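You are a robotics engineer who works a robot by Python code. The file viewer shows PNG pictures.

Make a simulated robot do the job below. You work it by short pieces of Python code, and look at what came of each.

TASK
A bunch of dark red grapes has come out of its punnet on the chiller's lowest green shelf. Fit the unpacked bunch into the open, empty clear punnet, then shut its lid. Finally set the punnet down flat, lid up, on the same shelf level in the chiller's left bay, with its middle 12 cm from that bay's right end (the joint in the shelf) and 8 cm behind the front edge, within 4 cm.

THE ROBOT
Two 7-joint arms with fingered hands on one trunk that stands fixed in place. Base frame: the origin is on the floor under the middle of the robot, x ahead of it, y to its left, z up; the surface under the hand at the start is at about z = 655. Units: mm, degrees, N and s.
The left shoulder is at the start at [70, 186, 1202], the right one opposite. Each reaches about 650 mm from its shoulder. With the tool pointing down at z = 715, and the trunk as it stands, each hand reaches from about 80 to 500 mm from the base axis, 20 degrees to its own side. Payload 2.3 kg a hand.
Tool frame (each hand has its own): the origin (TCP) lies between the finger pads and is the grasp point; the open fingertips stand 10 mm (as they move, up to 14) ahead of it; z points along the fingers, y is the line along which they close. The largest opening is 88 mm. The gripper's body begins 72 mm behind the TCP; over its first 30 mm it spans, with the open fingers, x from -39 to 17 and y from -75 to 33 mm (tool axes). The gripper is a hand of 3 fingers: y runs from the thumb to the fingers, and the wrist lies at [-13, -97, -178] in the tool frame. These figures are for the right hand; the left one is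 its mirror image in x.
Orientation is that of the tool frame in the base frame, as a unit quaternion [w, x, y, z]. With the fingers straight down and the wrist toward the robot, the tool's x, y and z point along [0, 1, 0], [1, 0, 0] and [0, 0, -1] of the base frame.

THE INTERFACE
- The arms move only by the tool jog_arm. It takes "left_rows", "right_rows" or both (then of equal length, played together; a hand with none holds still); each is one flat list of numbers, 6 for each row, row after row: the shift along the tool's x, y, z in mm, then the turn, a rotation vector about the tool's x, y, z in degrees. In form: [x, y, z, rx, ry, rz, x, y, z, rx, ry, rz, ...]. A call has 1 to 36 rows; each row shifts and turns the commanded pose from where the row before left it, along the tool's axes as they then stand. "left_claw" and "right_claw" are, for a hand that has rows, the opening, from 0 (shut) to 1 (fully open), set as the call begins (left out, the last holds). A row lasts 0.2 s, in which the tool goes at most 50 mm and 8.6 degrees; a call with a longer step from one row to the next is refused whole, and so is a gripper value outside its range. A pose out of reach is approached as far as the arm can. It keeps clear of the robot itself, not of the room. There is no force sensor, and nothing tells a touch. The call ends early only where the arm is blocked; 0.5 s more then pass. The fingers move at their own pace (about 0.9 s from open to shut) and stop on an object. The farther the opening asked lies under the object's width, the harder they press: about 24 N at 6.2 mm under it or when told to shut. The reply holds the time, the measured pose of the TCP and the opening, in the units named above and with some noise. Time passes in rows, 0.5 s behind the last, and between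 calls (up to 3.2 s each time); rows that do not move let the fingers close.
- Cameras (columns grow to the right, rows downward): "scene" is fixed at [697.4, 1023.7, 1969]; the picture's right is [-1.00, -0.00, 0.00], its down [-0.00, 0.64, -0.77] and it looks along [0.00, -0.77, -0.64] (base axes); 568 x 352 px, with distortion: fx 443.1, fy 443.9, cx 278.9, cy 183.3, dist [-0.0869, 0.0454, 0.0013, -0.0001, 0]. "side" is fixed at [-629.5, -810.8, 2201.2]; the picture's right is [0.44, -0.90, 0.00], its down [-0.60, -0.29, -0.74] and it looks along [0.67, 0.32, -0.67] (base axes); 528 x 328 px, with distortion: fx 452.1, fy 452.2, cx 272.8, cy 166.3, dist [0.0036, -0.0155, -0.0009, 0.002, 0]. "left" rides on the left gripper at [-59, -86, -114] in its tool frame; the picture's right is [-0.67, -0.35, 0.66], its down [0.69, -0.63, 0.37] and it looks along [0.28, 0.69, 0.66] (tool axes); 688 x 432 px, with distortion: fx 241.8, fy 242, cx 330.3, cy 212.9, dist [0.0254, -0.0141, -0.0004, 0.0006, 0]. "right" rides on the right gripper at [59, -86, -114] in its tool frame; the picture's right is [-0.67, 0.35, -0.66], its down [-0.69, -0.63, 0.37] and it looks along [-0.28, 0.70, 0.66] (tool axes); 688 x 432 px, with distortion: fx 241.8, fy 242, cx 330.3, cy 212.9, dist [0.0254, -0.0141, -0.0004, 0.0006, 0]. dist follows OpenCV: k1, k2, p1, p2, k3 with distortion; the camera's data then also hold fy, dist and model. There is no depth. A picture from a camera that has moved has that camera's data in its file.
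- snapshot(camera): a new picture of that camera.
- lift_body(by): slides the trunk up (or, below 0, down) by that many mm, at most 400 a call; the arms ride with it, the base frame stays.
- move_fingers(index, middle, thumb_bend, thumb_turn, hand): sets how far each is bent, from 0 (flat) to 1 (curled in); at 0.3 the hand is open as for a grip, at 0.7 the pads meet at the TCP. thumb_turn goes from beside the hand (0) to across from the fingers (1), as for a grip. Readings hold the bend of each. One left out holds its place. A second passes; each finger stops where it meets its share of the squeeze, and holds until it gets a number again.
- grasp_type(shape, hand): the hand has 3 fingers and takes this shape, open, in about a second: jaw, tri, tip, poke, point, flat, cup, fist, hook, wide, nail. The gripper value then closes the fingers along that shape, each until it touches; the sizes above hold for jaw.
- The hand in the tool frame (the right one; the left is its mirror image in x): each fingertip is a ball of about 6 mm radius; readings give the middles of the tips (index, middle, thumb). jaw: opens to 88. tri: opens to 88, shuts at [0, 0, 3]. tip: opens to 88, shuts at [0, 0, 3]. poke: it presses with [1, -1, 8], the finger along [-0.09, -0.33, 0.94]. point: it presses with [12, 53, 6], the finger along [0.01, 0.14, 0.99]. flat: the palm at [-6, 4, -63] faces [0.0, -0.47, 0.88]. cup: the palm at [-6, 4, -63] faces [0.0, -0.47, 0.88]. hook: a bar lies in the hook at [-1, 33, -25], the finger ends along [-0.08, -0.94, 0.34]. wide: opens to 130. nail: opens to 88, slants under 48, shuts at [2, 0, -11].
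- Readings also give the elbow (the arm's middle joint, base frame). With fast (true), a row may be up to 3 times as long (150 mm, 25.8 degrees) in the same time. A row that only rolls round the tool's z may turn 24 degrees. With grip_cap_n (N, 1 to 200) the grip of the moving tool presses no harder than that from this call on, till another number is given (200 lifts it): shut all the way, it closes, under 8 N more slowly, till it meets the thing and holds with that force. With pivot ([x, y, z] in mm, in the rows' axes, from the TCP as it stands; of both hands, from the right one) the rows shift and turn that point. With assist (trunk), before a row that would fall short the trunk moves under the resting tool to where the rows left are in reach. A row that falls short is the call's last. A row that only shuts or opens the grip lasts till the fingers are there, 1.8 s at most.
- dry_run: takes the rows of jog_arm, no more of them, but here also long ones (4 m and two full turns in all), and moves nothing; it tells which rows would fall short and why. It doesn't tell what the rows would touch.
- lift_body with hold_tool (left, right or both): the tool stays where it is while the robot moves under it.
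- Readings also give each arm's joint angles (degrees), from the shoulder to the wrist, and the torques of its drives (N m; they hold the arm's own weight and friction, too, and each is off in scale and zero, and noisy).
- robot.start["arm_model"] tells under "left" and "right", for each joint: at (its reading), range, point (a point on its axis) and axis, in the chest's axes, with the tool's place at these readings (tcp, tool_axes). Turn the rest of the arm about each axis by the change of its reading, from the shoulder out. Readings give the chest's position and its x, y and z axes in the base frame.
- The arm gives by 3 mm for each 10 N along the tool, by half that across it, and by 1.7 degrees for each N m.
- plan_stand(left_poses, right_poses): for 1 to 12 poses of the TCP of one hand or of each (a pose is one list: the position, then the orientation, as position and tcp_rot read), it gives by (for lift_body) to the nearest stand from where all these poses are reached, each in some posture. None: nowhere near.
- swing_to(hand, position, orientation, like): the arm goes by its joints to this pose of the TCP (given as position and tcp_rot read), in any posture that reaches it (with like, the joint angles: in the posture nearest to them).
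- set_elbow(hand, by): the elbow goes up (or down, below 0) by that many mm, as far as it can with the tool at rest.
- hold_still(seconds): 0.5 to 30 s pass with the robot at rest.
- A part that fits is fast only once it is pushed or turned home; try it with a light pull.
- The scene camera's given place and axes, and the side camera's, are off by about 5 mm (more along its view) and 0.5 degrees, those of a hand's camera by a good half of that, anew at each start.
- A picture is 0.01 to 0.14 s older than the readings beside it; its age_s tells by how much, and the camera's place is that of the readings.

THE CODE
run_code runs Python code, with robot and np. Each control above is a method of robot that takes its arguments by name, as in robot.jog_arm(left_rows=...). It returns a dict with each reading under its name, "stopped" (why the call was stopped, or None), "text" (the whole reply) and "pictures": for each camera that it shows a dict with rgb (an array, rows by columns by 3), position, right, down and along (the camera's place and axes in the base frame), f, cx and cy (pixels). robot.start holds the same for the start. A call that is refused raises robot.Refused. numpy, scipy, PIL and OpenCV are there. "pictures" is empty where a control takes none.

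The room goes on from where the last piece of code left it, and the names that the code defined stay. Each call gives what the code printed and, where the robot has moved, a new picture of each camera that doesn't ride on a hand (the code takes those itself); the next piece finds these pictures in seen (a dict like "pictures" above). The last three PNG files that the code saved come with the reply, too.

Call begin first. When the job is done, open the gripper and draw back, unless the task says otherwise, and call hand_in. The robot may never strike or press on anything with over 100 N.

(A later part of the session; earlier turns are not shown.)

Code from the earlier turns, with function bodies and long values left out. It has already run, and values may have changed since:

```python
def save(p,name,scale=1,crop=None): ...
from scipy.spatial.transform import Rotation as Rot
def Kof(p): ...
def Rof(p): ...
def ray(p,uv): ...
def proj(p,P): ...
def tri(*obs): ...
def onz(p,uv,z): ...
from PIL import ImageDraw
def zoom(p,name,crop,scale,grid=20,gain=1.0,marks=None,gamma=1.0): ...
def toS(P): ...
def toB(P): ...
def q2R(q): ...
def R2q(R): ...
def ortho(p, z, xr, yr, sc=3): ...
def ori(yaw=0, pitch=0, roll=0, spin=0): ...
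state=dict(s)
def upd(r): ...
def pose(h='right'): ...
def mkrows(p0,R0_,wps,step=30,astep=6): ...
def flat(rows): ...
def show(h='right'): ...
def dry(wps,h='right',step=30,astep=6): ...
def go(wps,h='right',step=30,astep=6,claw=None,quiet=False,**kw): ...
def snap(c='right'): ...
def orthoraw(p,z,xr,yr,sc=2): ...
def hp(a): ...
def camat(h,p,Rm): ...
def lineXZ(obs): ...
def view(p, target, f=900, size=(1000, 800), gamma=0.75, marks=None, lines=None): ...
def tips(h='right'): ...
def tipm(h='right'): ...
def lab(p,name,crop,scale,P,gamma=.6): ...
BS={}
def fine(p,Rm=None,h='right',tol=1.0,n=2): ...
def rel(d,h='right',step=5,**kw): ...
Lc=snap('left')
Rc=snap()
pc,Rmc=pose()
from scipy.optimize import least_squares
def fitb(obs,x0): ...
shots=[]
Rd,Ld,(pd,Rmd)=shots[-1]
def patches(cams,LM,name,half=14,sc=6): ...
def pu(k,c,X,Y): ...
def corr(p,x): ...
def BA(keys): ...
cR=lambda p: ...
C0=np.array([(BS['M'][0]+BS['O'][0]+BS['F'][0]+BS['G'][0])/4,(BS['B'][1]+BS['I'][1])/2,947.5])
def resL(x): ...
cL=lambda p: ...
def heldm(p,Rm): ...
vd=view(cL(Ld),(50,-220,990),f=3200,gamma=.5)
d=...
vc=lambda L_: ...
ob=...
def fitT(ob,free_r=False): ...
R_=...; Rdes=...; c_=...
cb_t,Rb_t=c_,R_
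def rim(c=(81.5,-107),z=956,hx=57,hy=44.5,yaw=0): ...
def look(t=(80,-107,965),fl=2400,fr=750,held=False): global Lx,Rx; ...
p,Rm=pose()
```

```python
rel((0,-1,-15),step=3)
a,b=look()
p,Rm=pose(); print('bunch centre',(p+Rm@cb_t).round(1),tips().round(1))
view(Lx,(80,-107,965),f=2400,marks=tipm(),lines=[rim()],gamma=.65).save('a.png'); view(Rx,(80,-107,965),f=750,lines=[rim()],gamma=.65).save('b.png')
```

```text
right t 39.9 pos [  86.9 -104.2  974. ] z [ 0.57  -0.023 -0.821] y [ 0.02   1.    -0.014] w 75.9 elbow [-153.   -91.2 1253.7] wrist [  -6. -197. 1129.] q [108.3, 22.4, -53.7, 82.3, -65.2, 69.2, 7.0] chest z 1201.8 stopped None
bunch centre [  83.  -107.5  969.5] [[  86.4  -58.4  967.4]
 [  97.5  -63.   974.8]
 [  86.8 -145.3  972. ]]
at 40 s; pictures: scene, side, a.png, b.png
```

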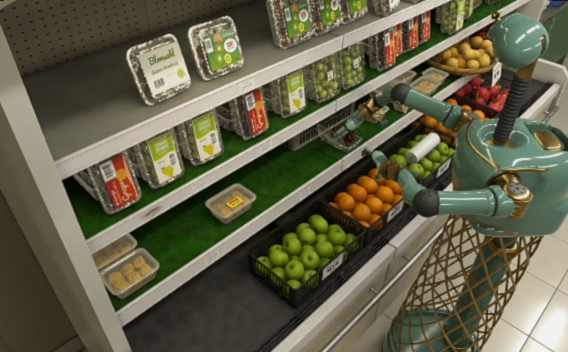

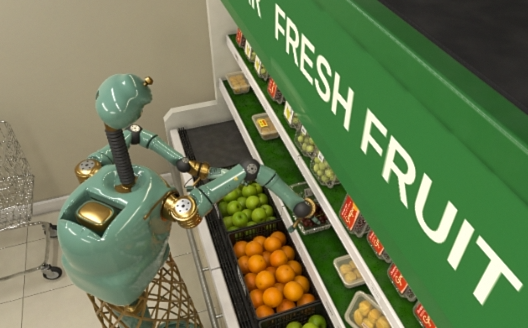

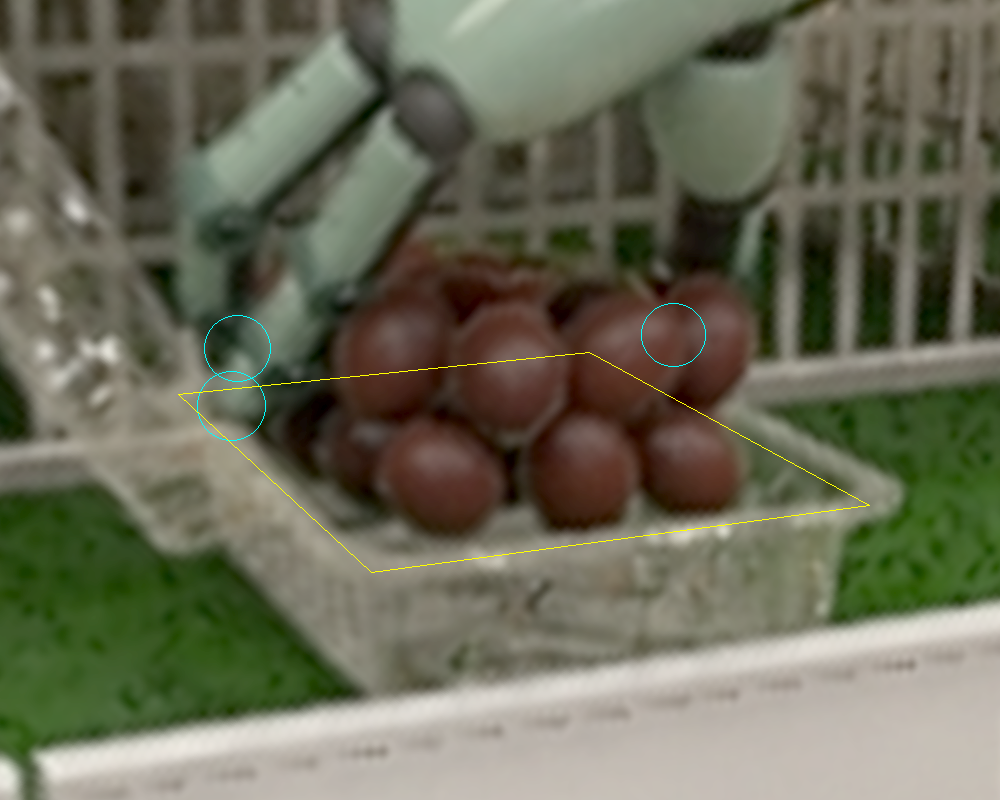

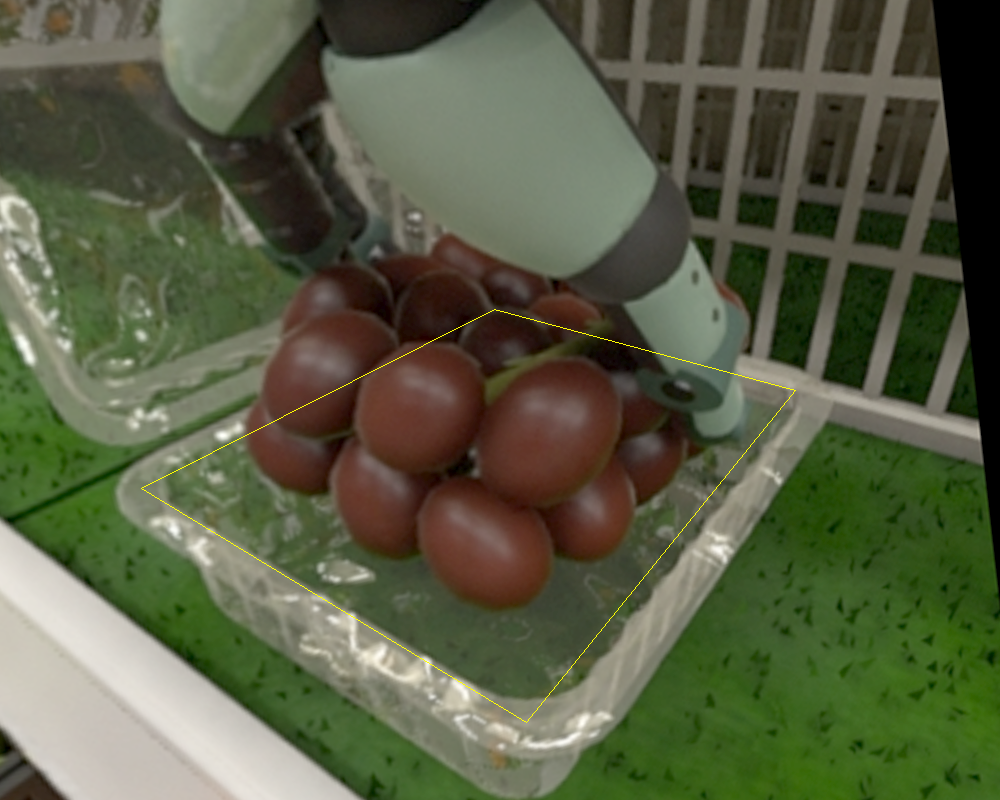

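```python
rel((-1.5,0,-5),step=2)
r=upd(robot.jog_arm(right_rows=[0]*6*4,right_claw=0,grip_cap_n=2)); show(); print(tips().round(1))
a,b=look()
```

```text
right t 40.9 pos [  84.  -104.1  967.8] z [ 0.57  -0.023 -0.821] y [ 0.02   1.    -0.014] w 75.9 elbow [-152.2  -93.2 1250.5] wrist [  -9. -197. 1123.] q [107.6, 22.6, -52.9, 82.7, -64.4, 69.1, 6.0] chest z 1201.8 stopped None
right t 42.2 pos [  82.8 -105.1  969.9] z [ 0.571 -0.025 -0.821] y [ 0.021  1.    -0.016] w 74.3 elbow [-152.2  -93.2 1250.5] wrist [ -10. -198. 1125.] q [107.6, 22.7, -53.0, 82.5, -64.6, 69.1, 6.1] chest z 1200.9 stopped None
[[  81.3  -60.4  963.3]
 [  93.7  -63.4  972. ]
 [  84.1 -143.9  967.6]]
at 42 s; pictures: scene, side, a.png, b.png
```

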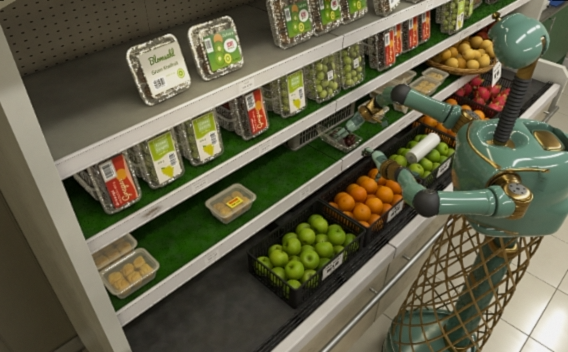

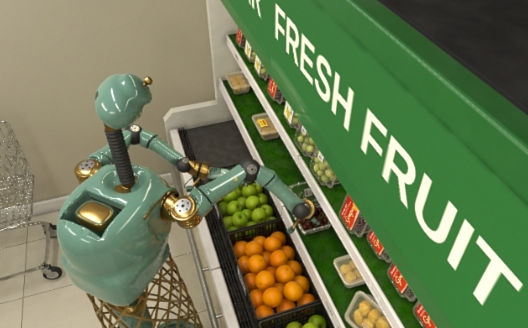

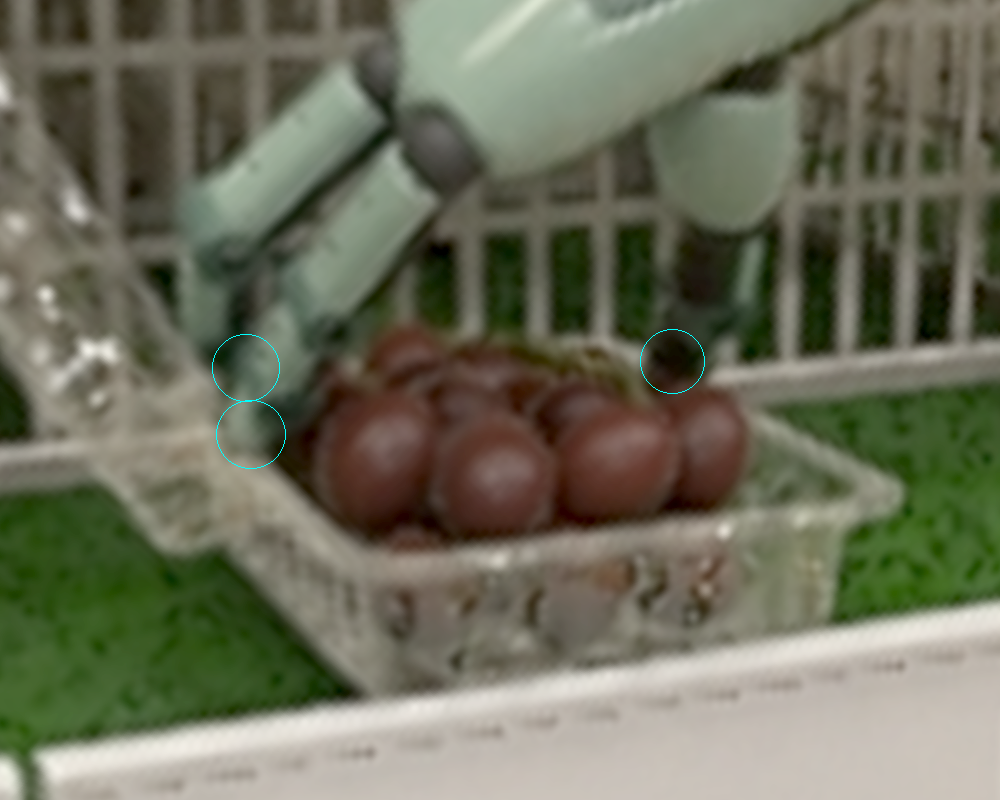

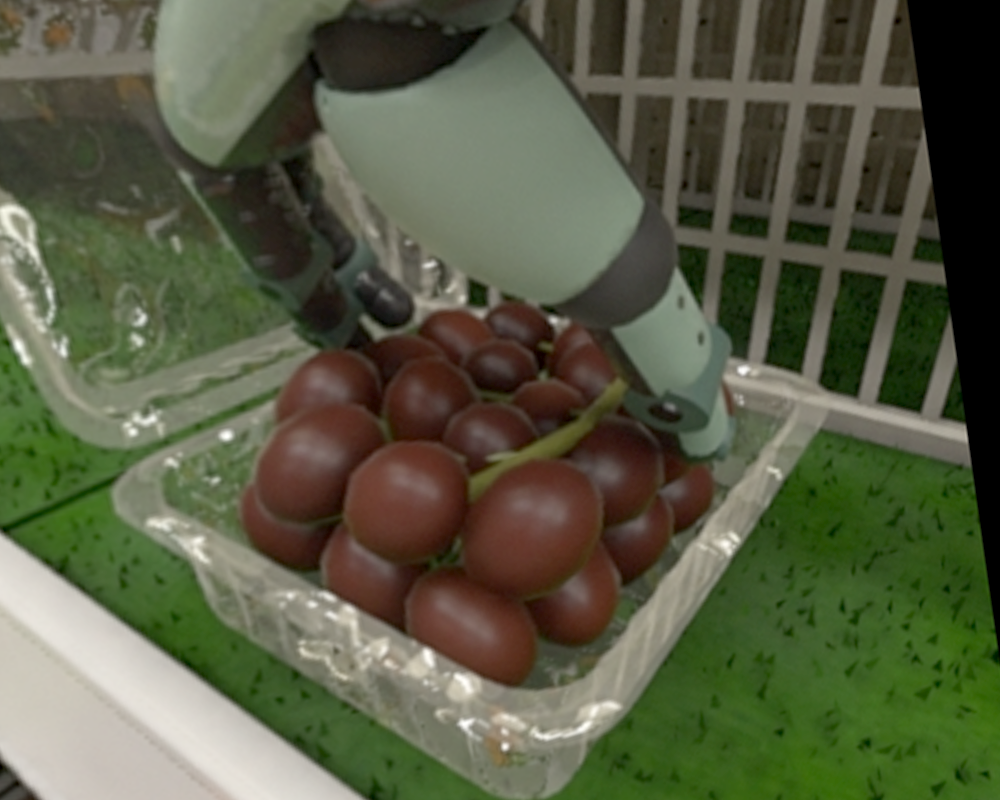

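```python
p,Rm=pose()
go([(p+[0,-0.5,2],None),(p+[0,-1,4],None),(p+[0,-1.5,6],None),(p+[-8,-4,26],None)],step=4,claw=1.0,grip_cap_n=6)
go([((20,-125,1010),Rdes)],step=12)
a,b=look(fr=900)
```

```text
right t 44.5 pos [  76.4 -109.5  994.6] z [ 0.571 -0.025 -0.821] y [ 0.021  1.    -0.016] w 86.8 elbow [-157.4  -89.9 1271.3] wrist [ -17. -202. 1150.] q [112.7, 20.5, -56.8, 87.6, -67.2, 71.3, 6.4] chest z 1200.9 stopped None
right t 46.1 pos [  20.  -123.  1010.7] z [ 0.574 -0.017 -0.819] y [ 0.028  1.    -0.001] w 86.8 elbow [-173.6  -85.3 1300.5] wrist [ -74. -217. 1164.] q [120.4, 15.9, -61.1, 108.6, -67.6, 77.9, -5.1] chest z 1201.7 stopped None
at 46 s; pictures: scene, side, a.png, b.png
```

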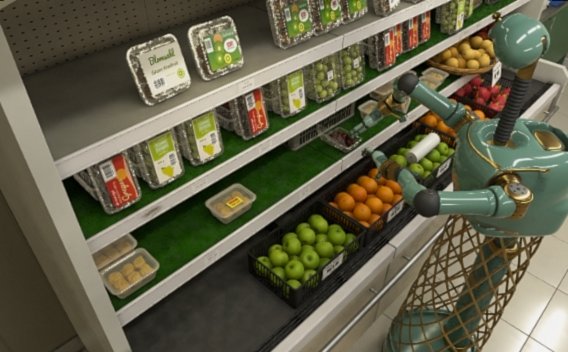

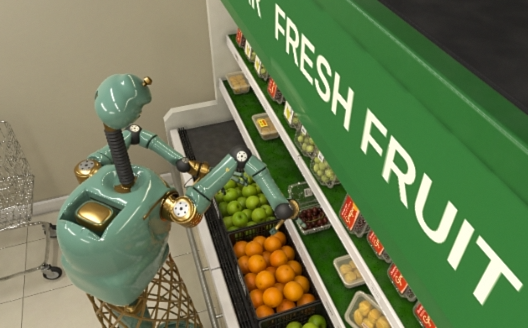

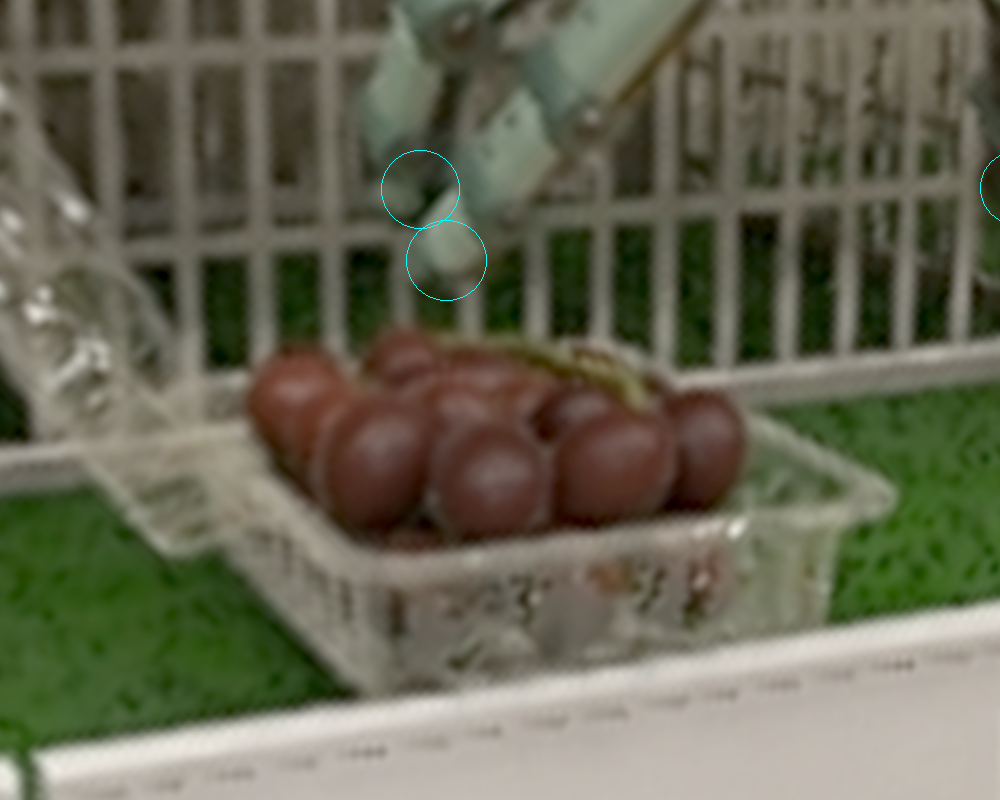

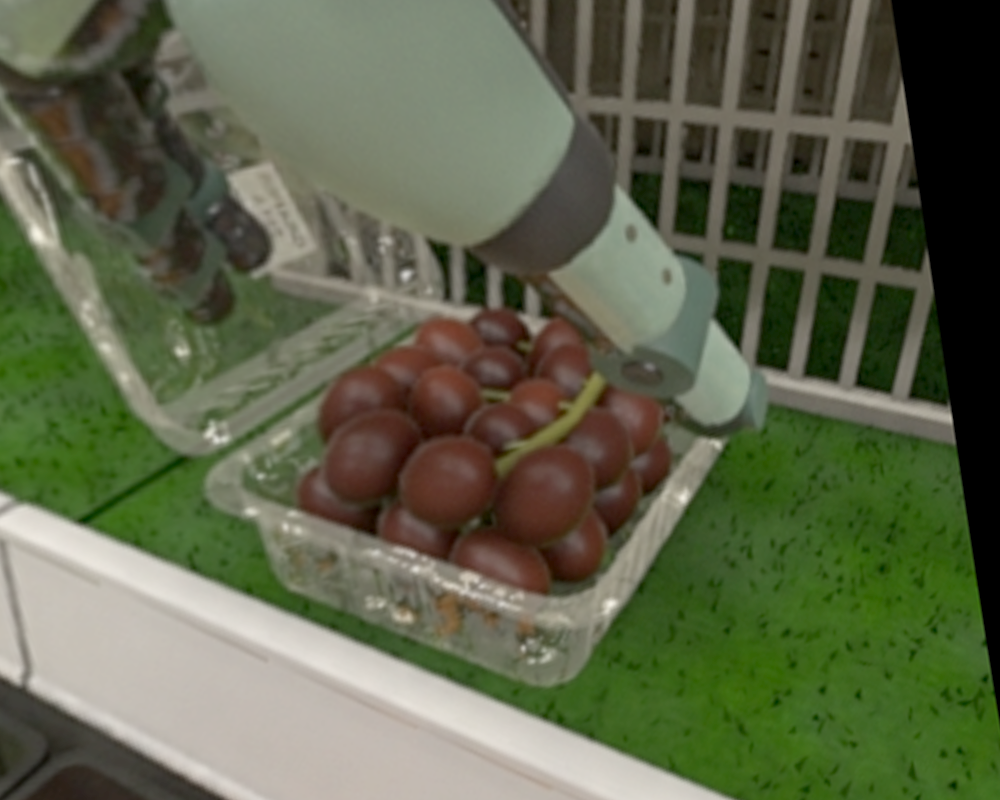

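```python
x,e=fitb([(b.cam,{'A':(545,493),'B':(448,480),'C':(372,455),'D':(360,402),'E':(445,400),'M':(590,447),'L':(628,420),'G':(448,342),'H':(500,330)}),(a.cam,{'A':(705,450),'B':(612,465),'C':(492,480),'D':(378,465)})],np.r_[81,-107,948,0,0,90])
print(x.round(1),e, Rot.from_rotvec(x[3:]/57.3).as_euler('zyx',degrees=True).round(1))
go([((-70,-125,1010),ori(45,0,-35)),((-70,-110,1000),ori(0,25,0))],step=20,astep=5)
Re=cR(snap()); save(Re,'a.png',2)
view(Re,(80,-70,980),f=1000).save('b.png')
```

```text
[ 8.440e+01 -1.065e+02  9.510e+02 -1.000e-01 -1.800e+00  8.850e+01] 1.2546293545511906 [88.6 -1.2  1. ]
right t 48.2 pos [ -58.2 -125.5 1006.4] z [ 0.438 -0.369 -0.82 ] y [ 0.641  0.767 -0.003] w 86.8 elbow [-242.7  -11.2 1319.7] wrist [-190. -141. 1160.] q [125.0, -8.3, -47.9, 144.9, -25.6, 62.9, -1.0] chest z 1203.1 stopped None
at 48 s; pictures: scene, side, a.png, b.png
```

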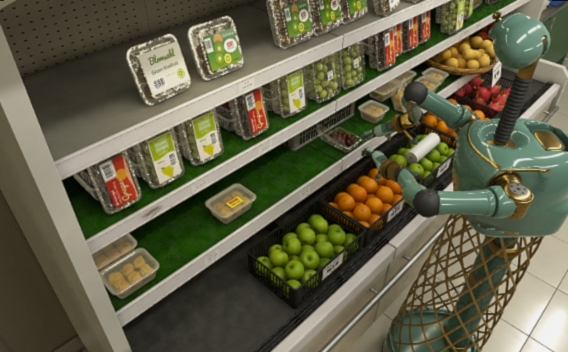

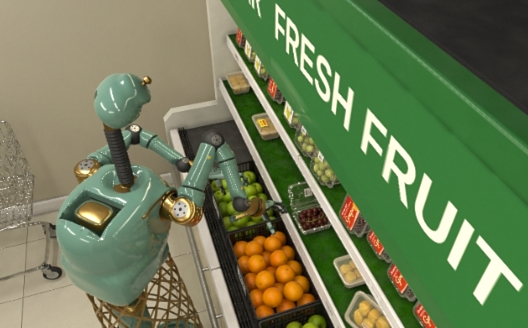

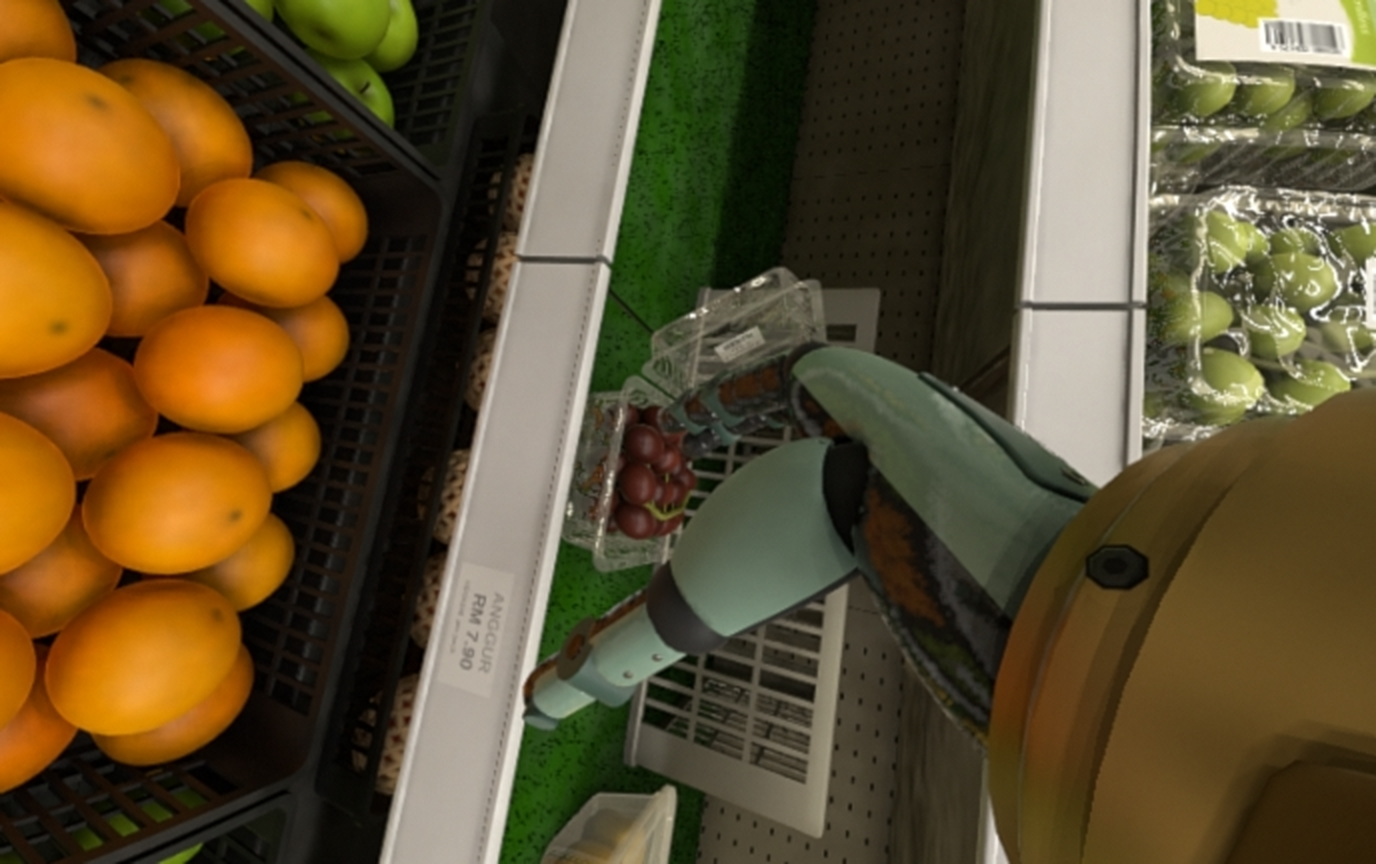

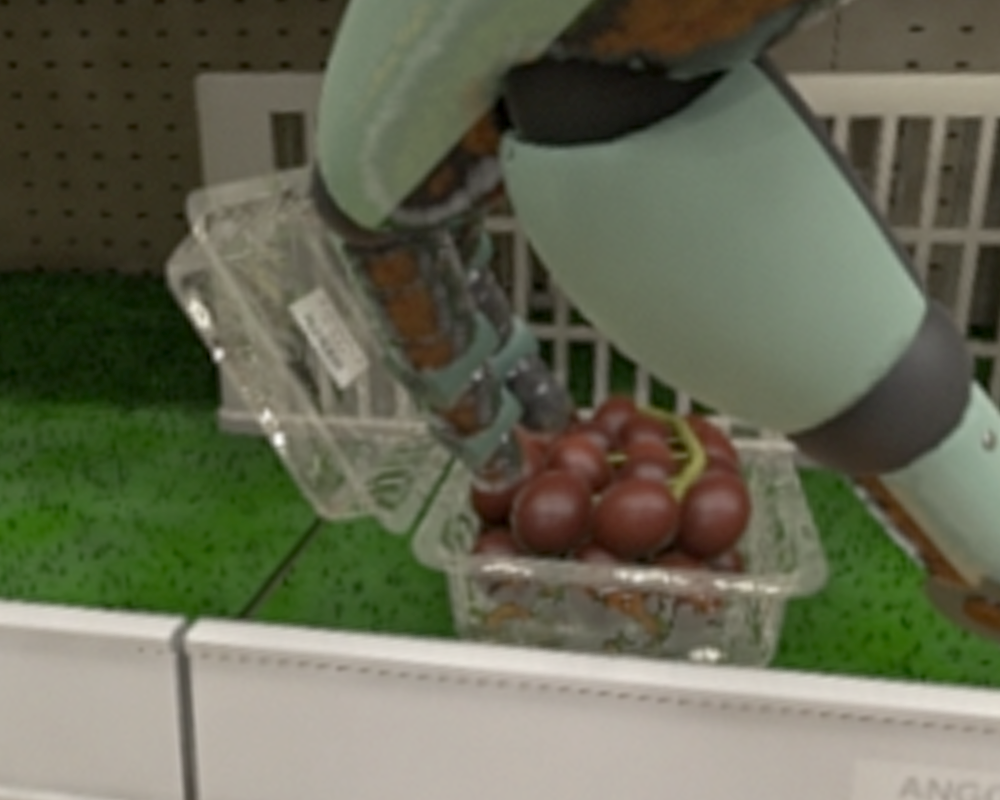

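```python
_go=go
def go(wps,h='right',**kw):
    r=_go(wps,h,**kw)
    extra=[l for l in r['text'].split('\n') if not any(l.startswith(k) for k in ('t:','left','right','trunk','chest'))]
    if extra: print('NOTE',extra)
    return r
go([((-200,200,1040),ori(-30,33))],'left')
go([((-35,-150,1040),ori(30,0,-25)),((-45,-150,1040),ori(0,12,-15))],step=15,astep=5)
r=upd(robot.grasp_type(shape='flat',hand='right')); show(); print(state['right_fingertips'],state['right_bend'],tips().round(1))
Lx=cL(snap('left')); Rx=cR(snap()); view(Lx,(-20,-120,1030),f=1500,marks=tipm()).save('a.png'); save(Rx,'b.png',2)
```

```text
left t 49.7 pos [-203.1  201.2 1037.6] z [ 0.469 -0.274 -0.84 ] y [ 0.723 -0.427  0.543] w 87.8 elbow [-555.   315.5 1201.6] wrist [-350.  303. 1134.] q [92.5, 31.0, 70.0, 89.4, -5.1, -17.0, -88.8] chest z 1203.1 stopped None
right t 52.9 pos [ -44.2 -152.6 1040.3] z [ 0.208 -0.256 -0.944] y [0.978 0.055 0.201] w 86.8 elbow [-263.9  -28.4 1358.2] wrist [-176. -125. 1192.] q [137.0, -9.8, -46.4, 141.4, -10.7, 35.0, 31.1] chest z 1203.3 stopped None
right t 53.8 pos [ -44.2 -152.5 1040.3] z [ 0.208 -0.256 -0.944] y [0.978 0.055 0.201] w 0.2 elbow [-263.9  -28.4 1358.2] wrist [-176. -125. 1192.] q [137.0, -9.8, -46.4, 141.4, -10.7, 35.0, 31.1] chest z 1203.3 stopped None
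[[10.0, 76.8, -14.8], [-9.1, 85.9, -13.1], [40.7, 42.7, -37.2]] [0.04, 0.03, 0.33, 0.1] [[  27.9 -134.9 1067.1]
 [  37.1 -153.2 1072.3]
 [ -10.2 -101.4 1073.3]]
at 54 s; pictures: scene, side, a.png, b.png
```

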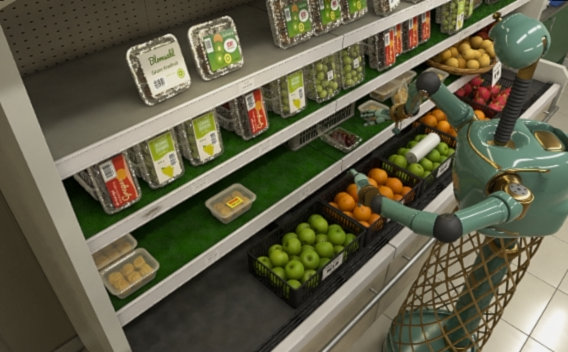

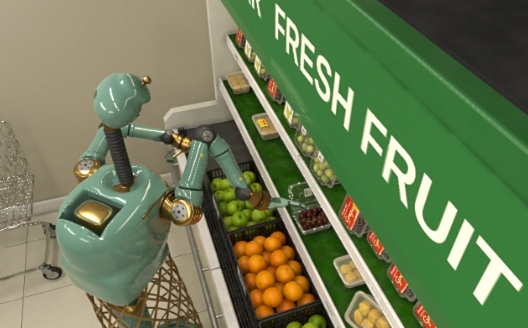

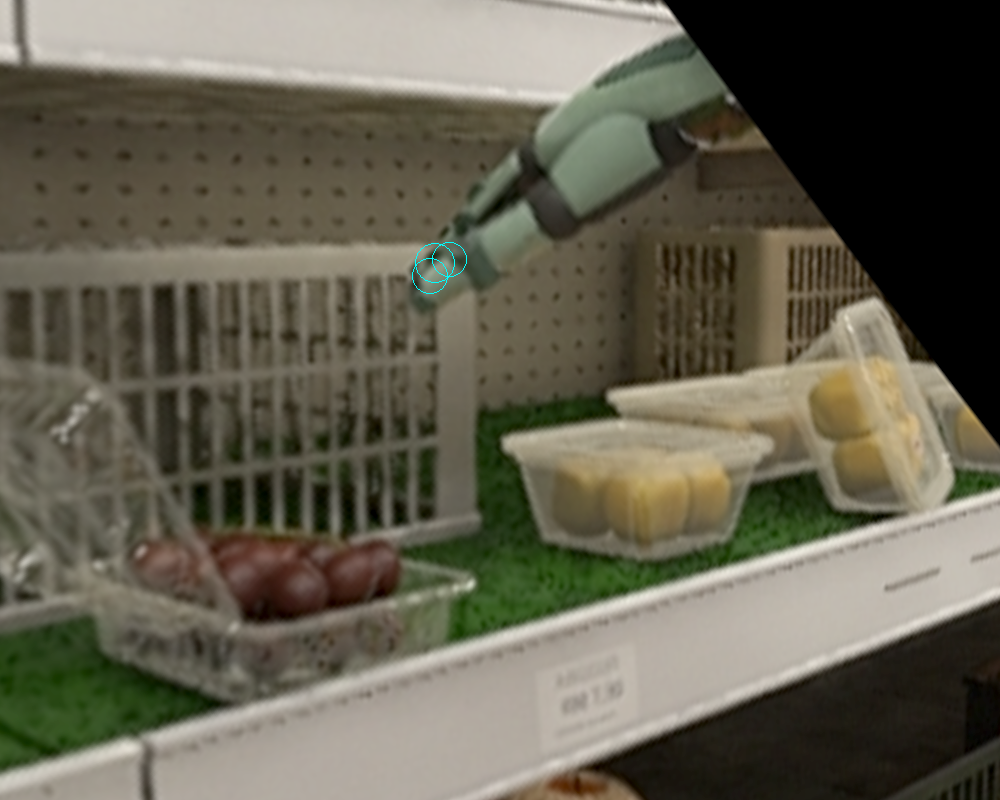

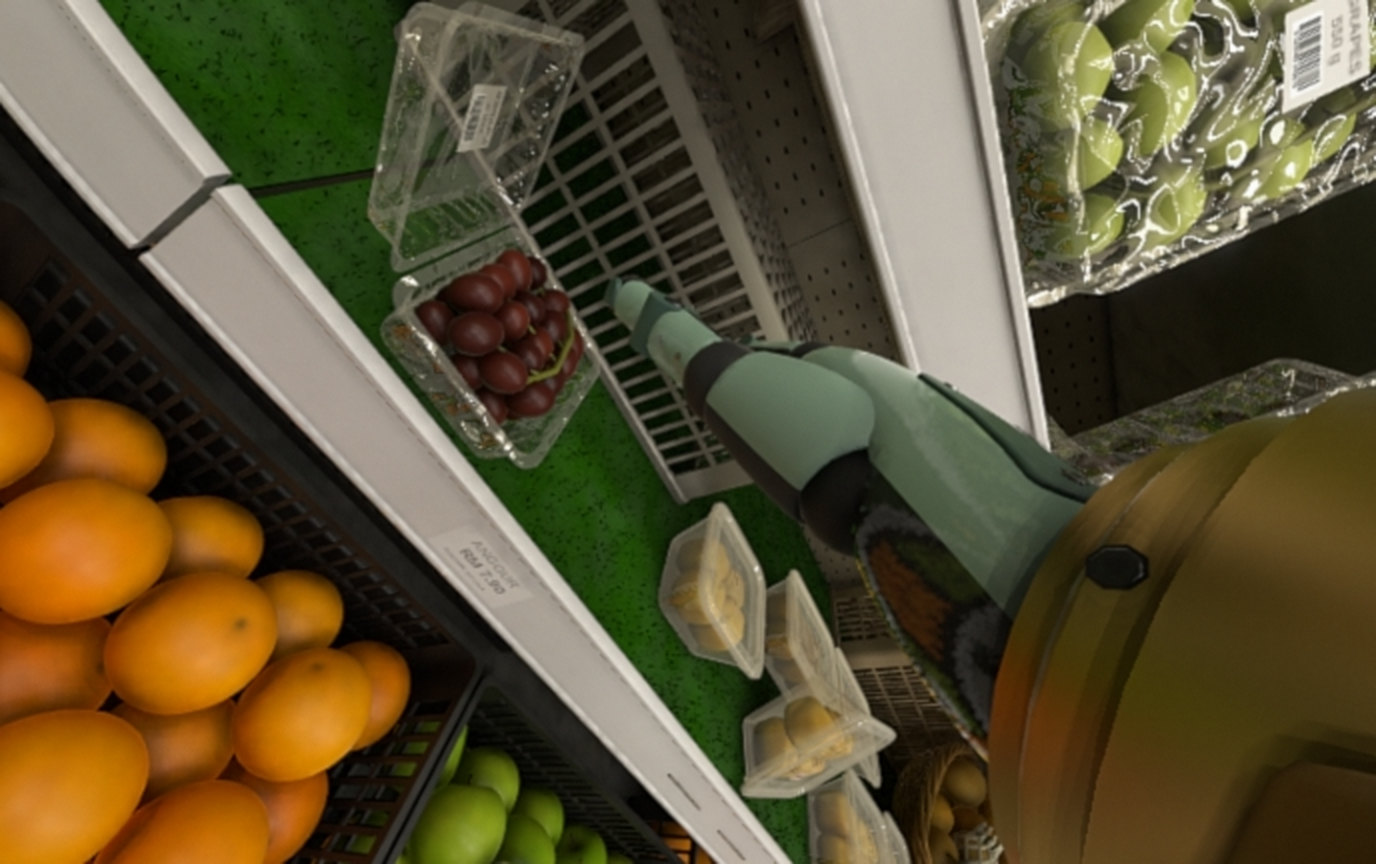

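```python
M=np.array([-9.1,85.9,-13.1])
def at(P,Rm,c=None): return (np.array(P,float)-Rm@(M if c is None else c),Rm)
HY,HZ=-51.5,957
def lidP(th,r=75,h=25,X=80):
    t=np.radians(th); return np.array([X,HY-r*np.cos(t)+h*np.sin(t),HZ+r*np.sin(t)+h*np.cos(t)])
def lidR(th):
    k=np.clip((th-10)/80,0,1); return ori(-15*k,10+5*k,-10*k)
R_a=lidR(120)
pre=[at((40,-140,1090),ori(0,12,-15)),at((40,55,1085),R_a),at((45,50,1005),R_a),at((80,35,1000),R_a)]
sweep=[at(lidP(t),lidR(t)) for t in range(125,4,-10)]
for t in (120,90,60,30,0):
    p,Rm=at(lidP(t),lidR(t)); print(t,lidP(t).round(),[ (p+Rm@np.array(c)).round().tolist() for c in ([10,76.8,-14.8],[41,48,-33],[59,-86,-114],[-13,-97,-178])])
dry(pre+sweep,step=50,astep=8)
go(pre,step=15,astep=4); print(tips().round(1))
Lx=cL(snap('left')); Rx=cR(snap()); view(Lx,(40,-30,1010),f=1400,marks=tipm()).save('a.png'); view(Rx,(70,-30,990),f=700,marks=tipm()).save('b.png')
```

```text
120 [  80.    8. 1009.] [[76.0, 28.0, 1005.0], [53.0, 68.0, 1010.0], [-86.0, 131.0, 1050.0], [-128.0, 79.0, 1120.0]]
90 [  80.  -27. 1032.] [[76.0, -6.0, 1028.0], [53.0, 34.0, 1033.0], [-86.0, 97.0, 1072.0], [-128.0, 45.0, 1143.0]]
60 [  80.  -67. 1034.] [[74.0, -47.0, 1032.0], [47.0, -10.0, 1040.0], [-96.0, 37.0, 1086.0], [-131.0, -23.0, 1153.0]]
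30 [  80. -104. 1016.] [[72.0, -84.0, 1015.0], [42.0, -51.0, 1026.0], [-103.0, -21.0, 1079.0], [-131.0, -89.0, 1142.0]]
0 [  80. -126.  982.] [[71.0, -107.0, 982.0], [39.0, -76.0, 995.0], [-107.0, -58.0, 1052.0], [-129.0, -130.0, 1113.0]]
every row is in reach
right fingertips at the last pose, as now bent (base frame): [[416.0, -458.0, 989.0], [411.0, -478.0, 989.0], [414.0, -410.0, 1005.0]]
right t 60.6 pos [  5.4  59.  966.5] z [ 0.204 -0.225 -0.953] y [ 0.945 -0.209  0.252] w 0.2 elbow [-218.    -3.9 1276.8] wrist [-126.  107. 1114.] q [115.0, -1.3, 2.7, 81.4, 97.2, 50.7, -55.4] chest z 1203.1 stopped None
[[  77.    54.8 1002.3]
 [  84.3   35.5 1006. ]
 [  51.3   89.5 1009.8]]
at 61 s; pictures: scene, side, a.png, b.png
```

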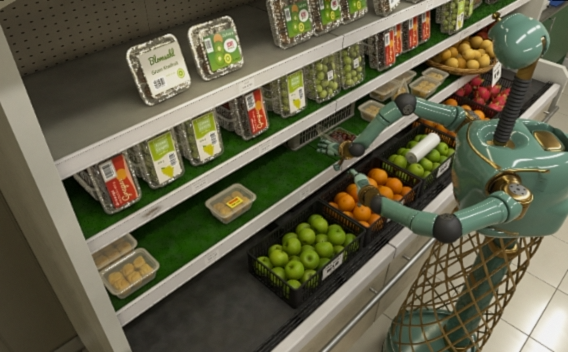

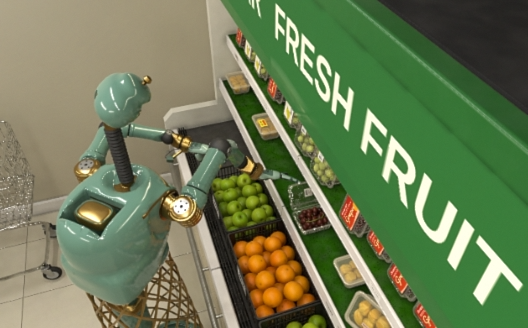

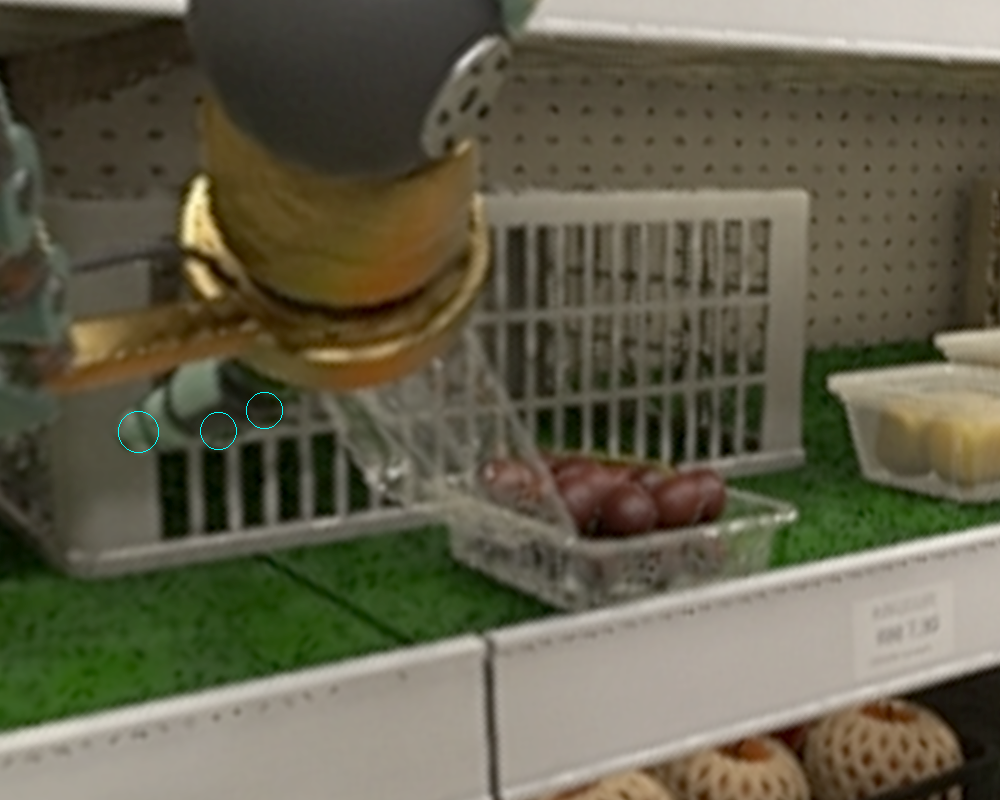

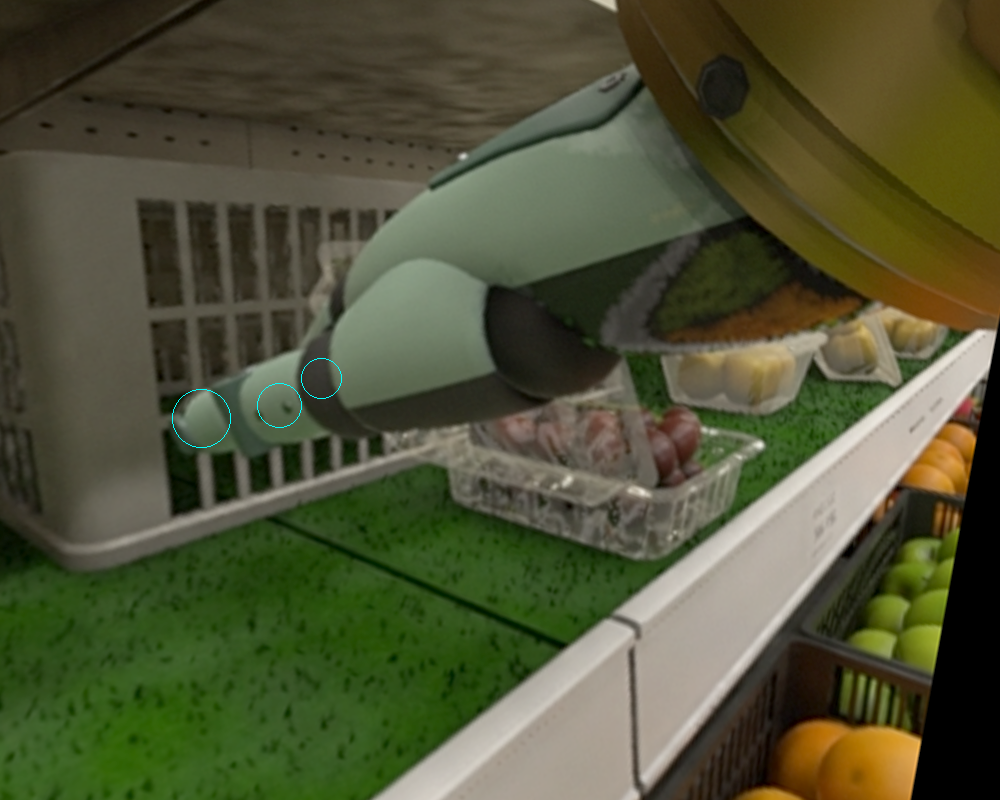

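```python
go([at(lidP(t),lidR(t)) for t in range(125,69,-5)],step=7,astep=3); print(tips().round(1),lidP(70).round(1))
def look2(t=(70,-80,990),fl=2000,fr=750):
    global Lx,Rx,a,b
    Lx=cL(snap('left')); Rx=cR(snap()); a=view(Lx,t,f=fl,marks=tipm(),lines=[rim()]);a.save('a.png'); b=view(Rx,t,f=fr,marks=tipm(),lines=[rim()]);b.save('b.png')
look2()
```

```text
right t 64.8 pos [  2.2 -35.4 999.6] z [ 0.21  -0.17  -0.963] y [ 0.958 -0.161  0.238] w 0.2 elbow [-222.5  -48.3 1338.1] wrist [-131.   -2. 1150.] q [133.5, 5.2, -9.9, 112.5, 69.4, 38.0, -32.7] chest z 1200.8 stopped None
[[  74.2  -36.8 1034.8]
 [  82.7  -55.7 1037.6]
 [  46.5   -4.1 1044. ]] [  80.   -53.7 1036. ]
at 65 s; pictures: scene, side, a.png, b.png
```

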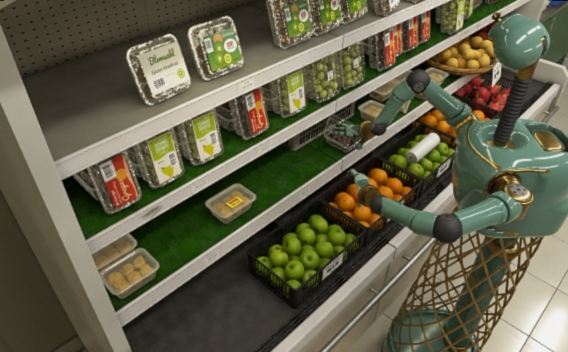

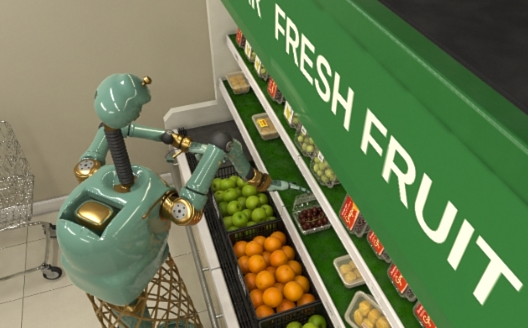

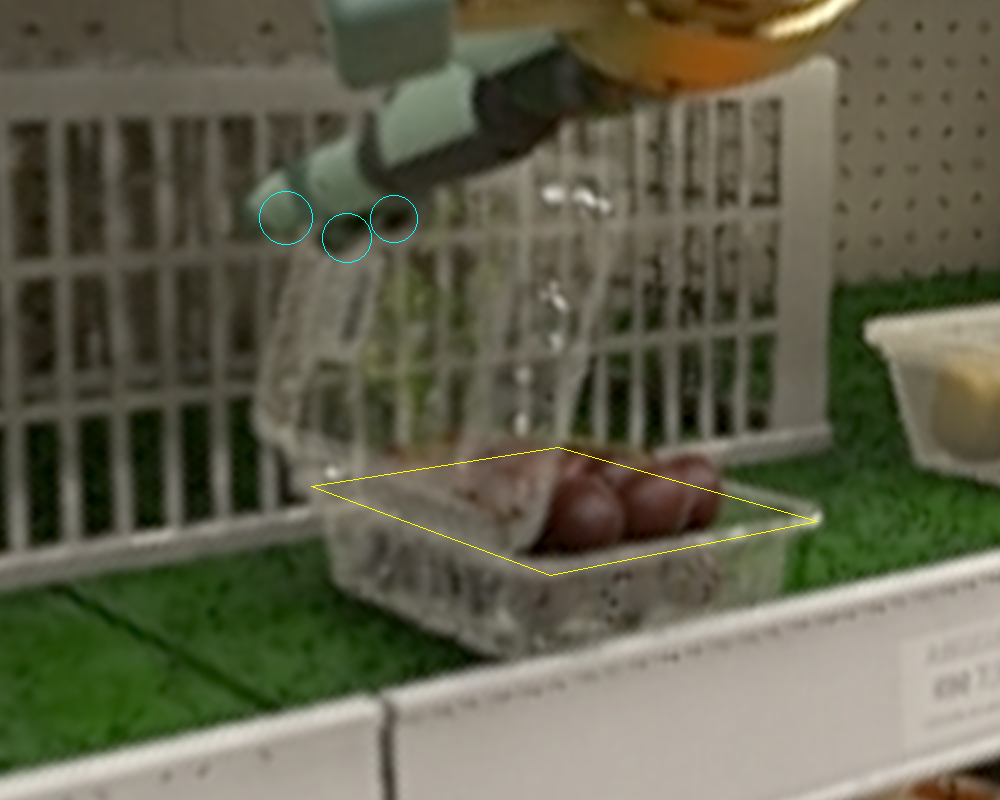

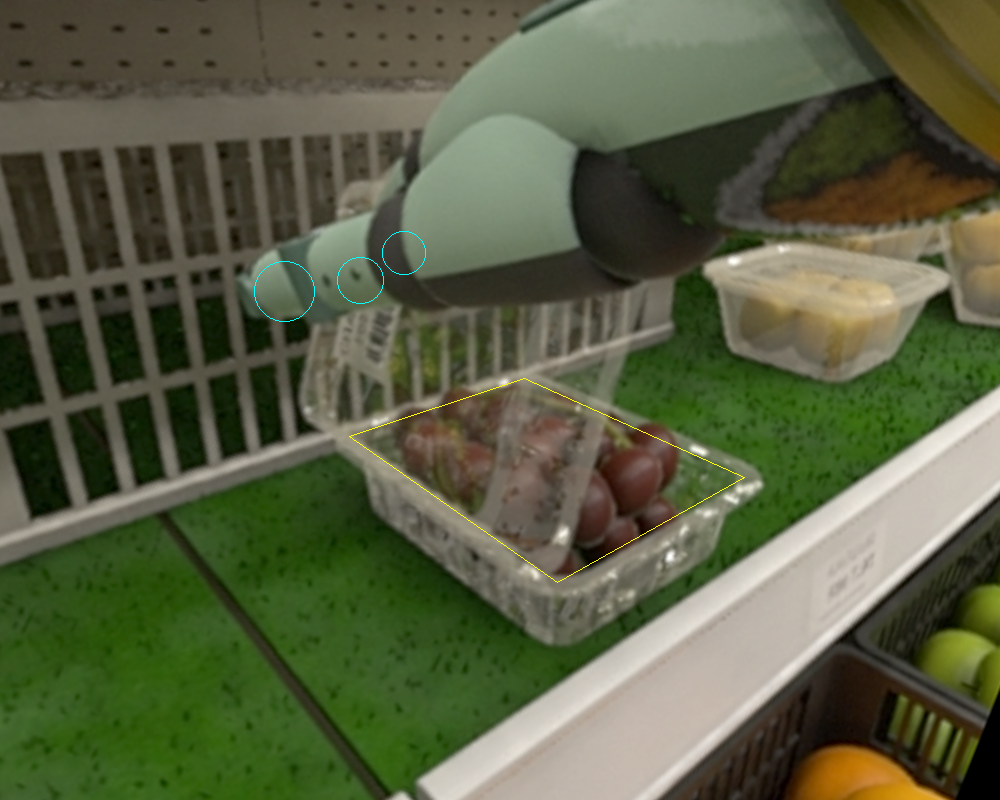

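```python
go([at(lidP(t,r=75+ (70-t)*8/70),lidR(t)) for t in range(65,7,-4)],step=7,astep=3); print(tips().round(1),lidP(9,83).round(1))
look2(t=(70,-105,970),fl=2600,fr=1000)
```

```text
right t 68.4 pos [  -3.  -117.1  968.9] z [ 0.168 -0.005 -0.986] y [ 0.986 -0.002  0.168] w 0.2 elbow [-175.4 -181.6 1328.9] wrist [-129. -129. 1128.] q [144.4, 38.4, -23.8, 124.5, 16.2, 42.8, -19.9] chest z 1201.7 stopped None
[[  70.4 -109.  1000.2]
 [  82.3 -126.2 1000. ]
 [  37.8  -83.6 1015.1]] [  80.  -129.6  994.7]
at 68 s; pictures: scene, side, a.png, b.png
```

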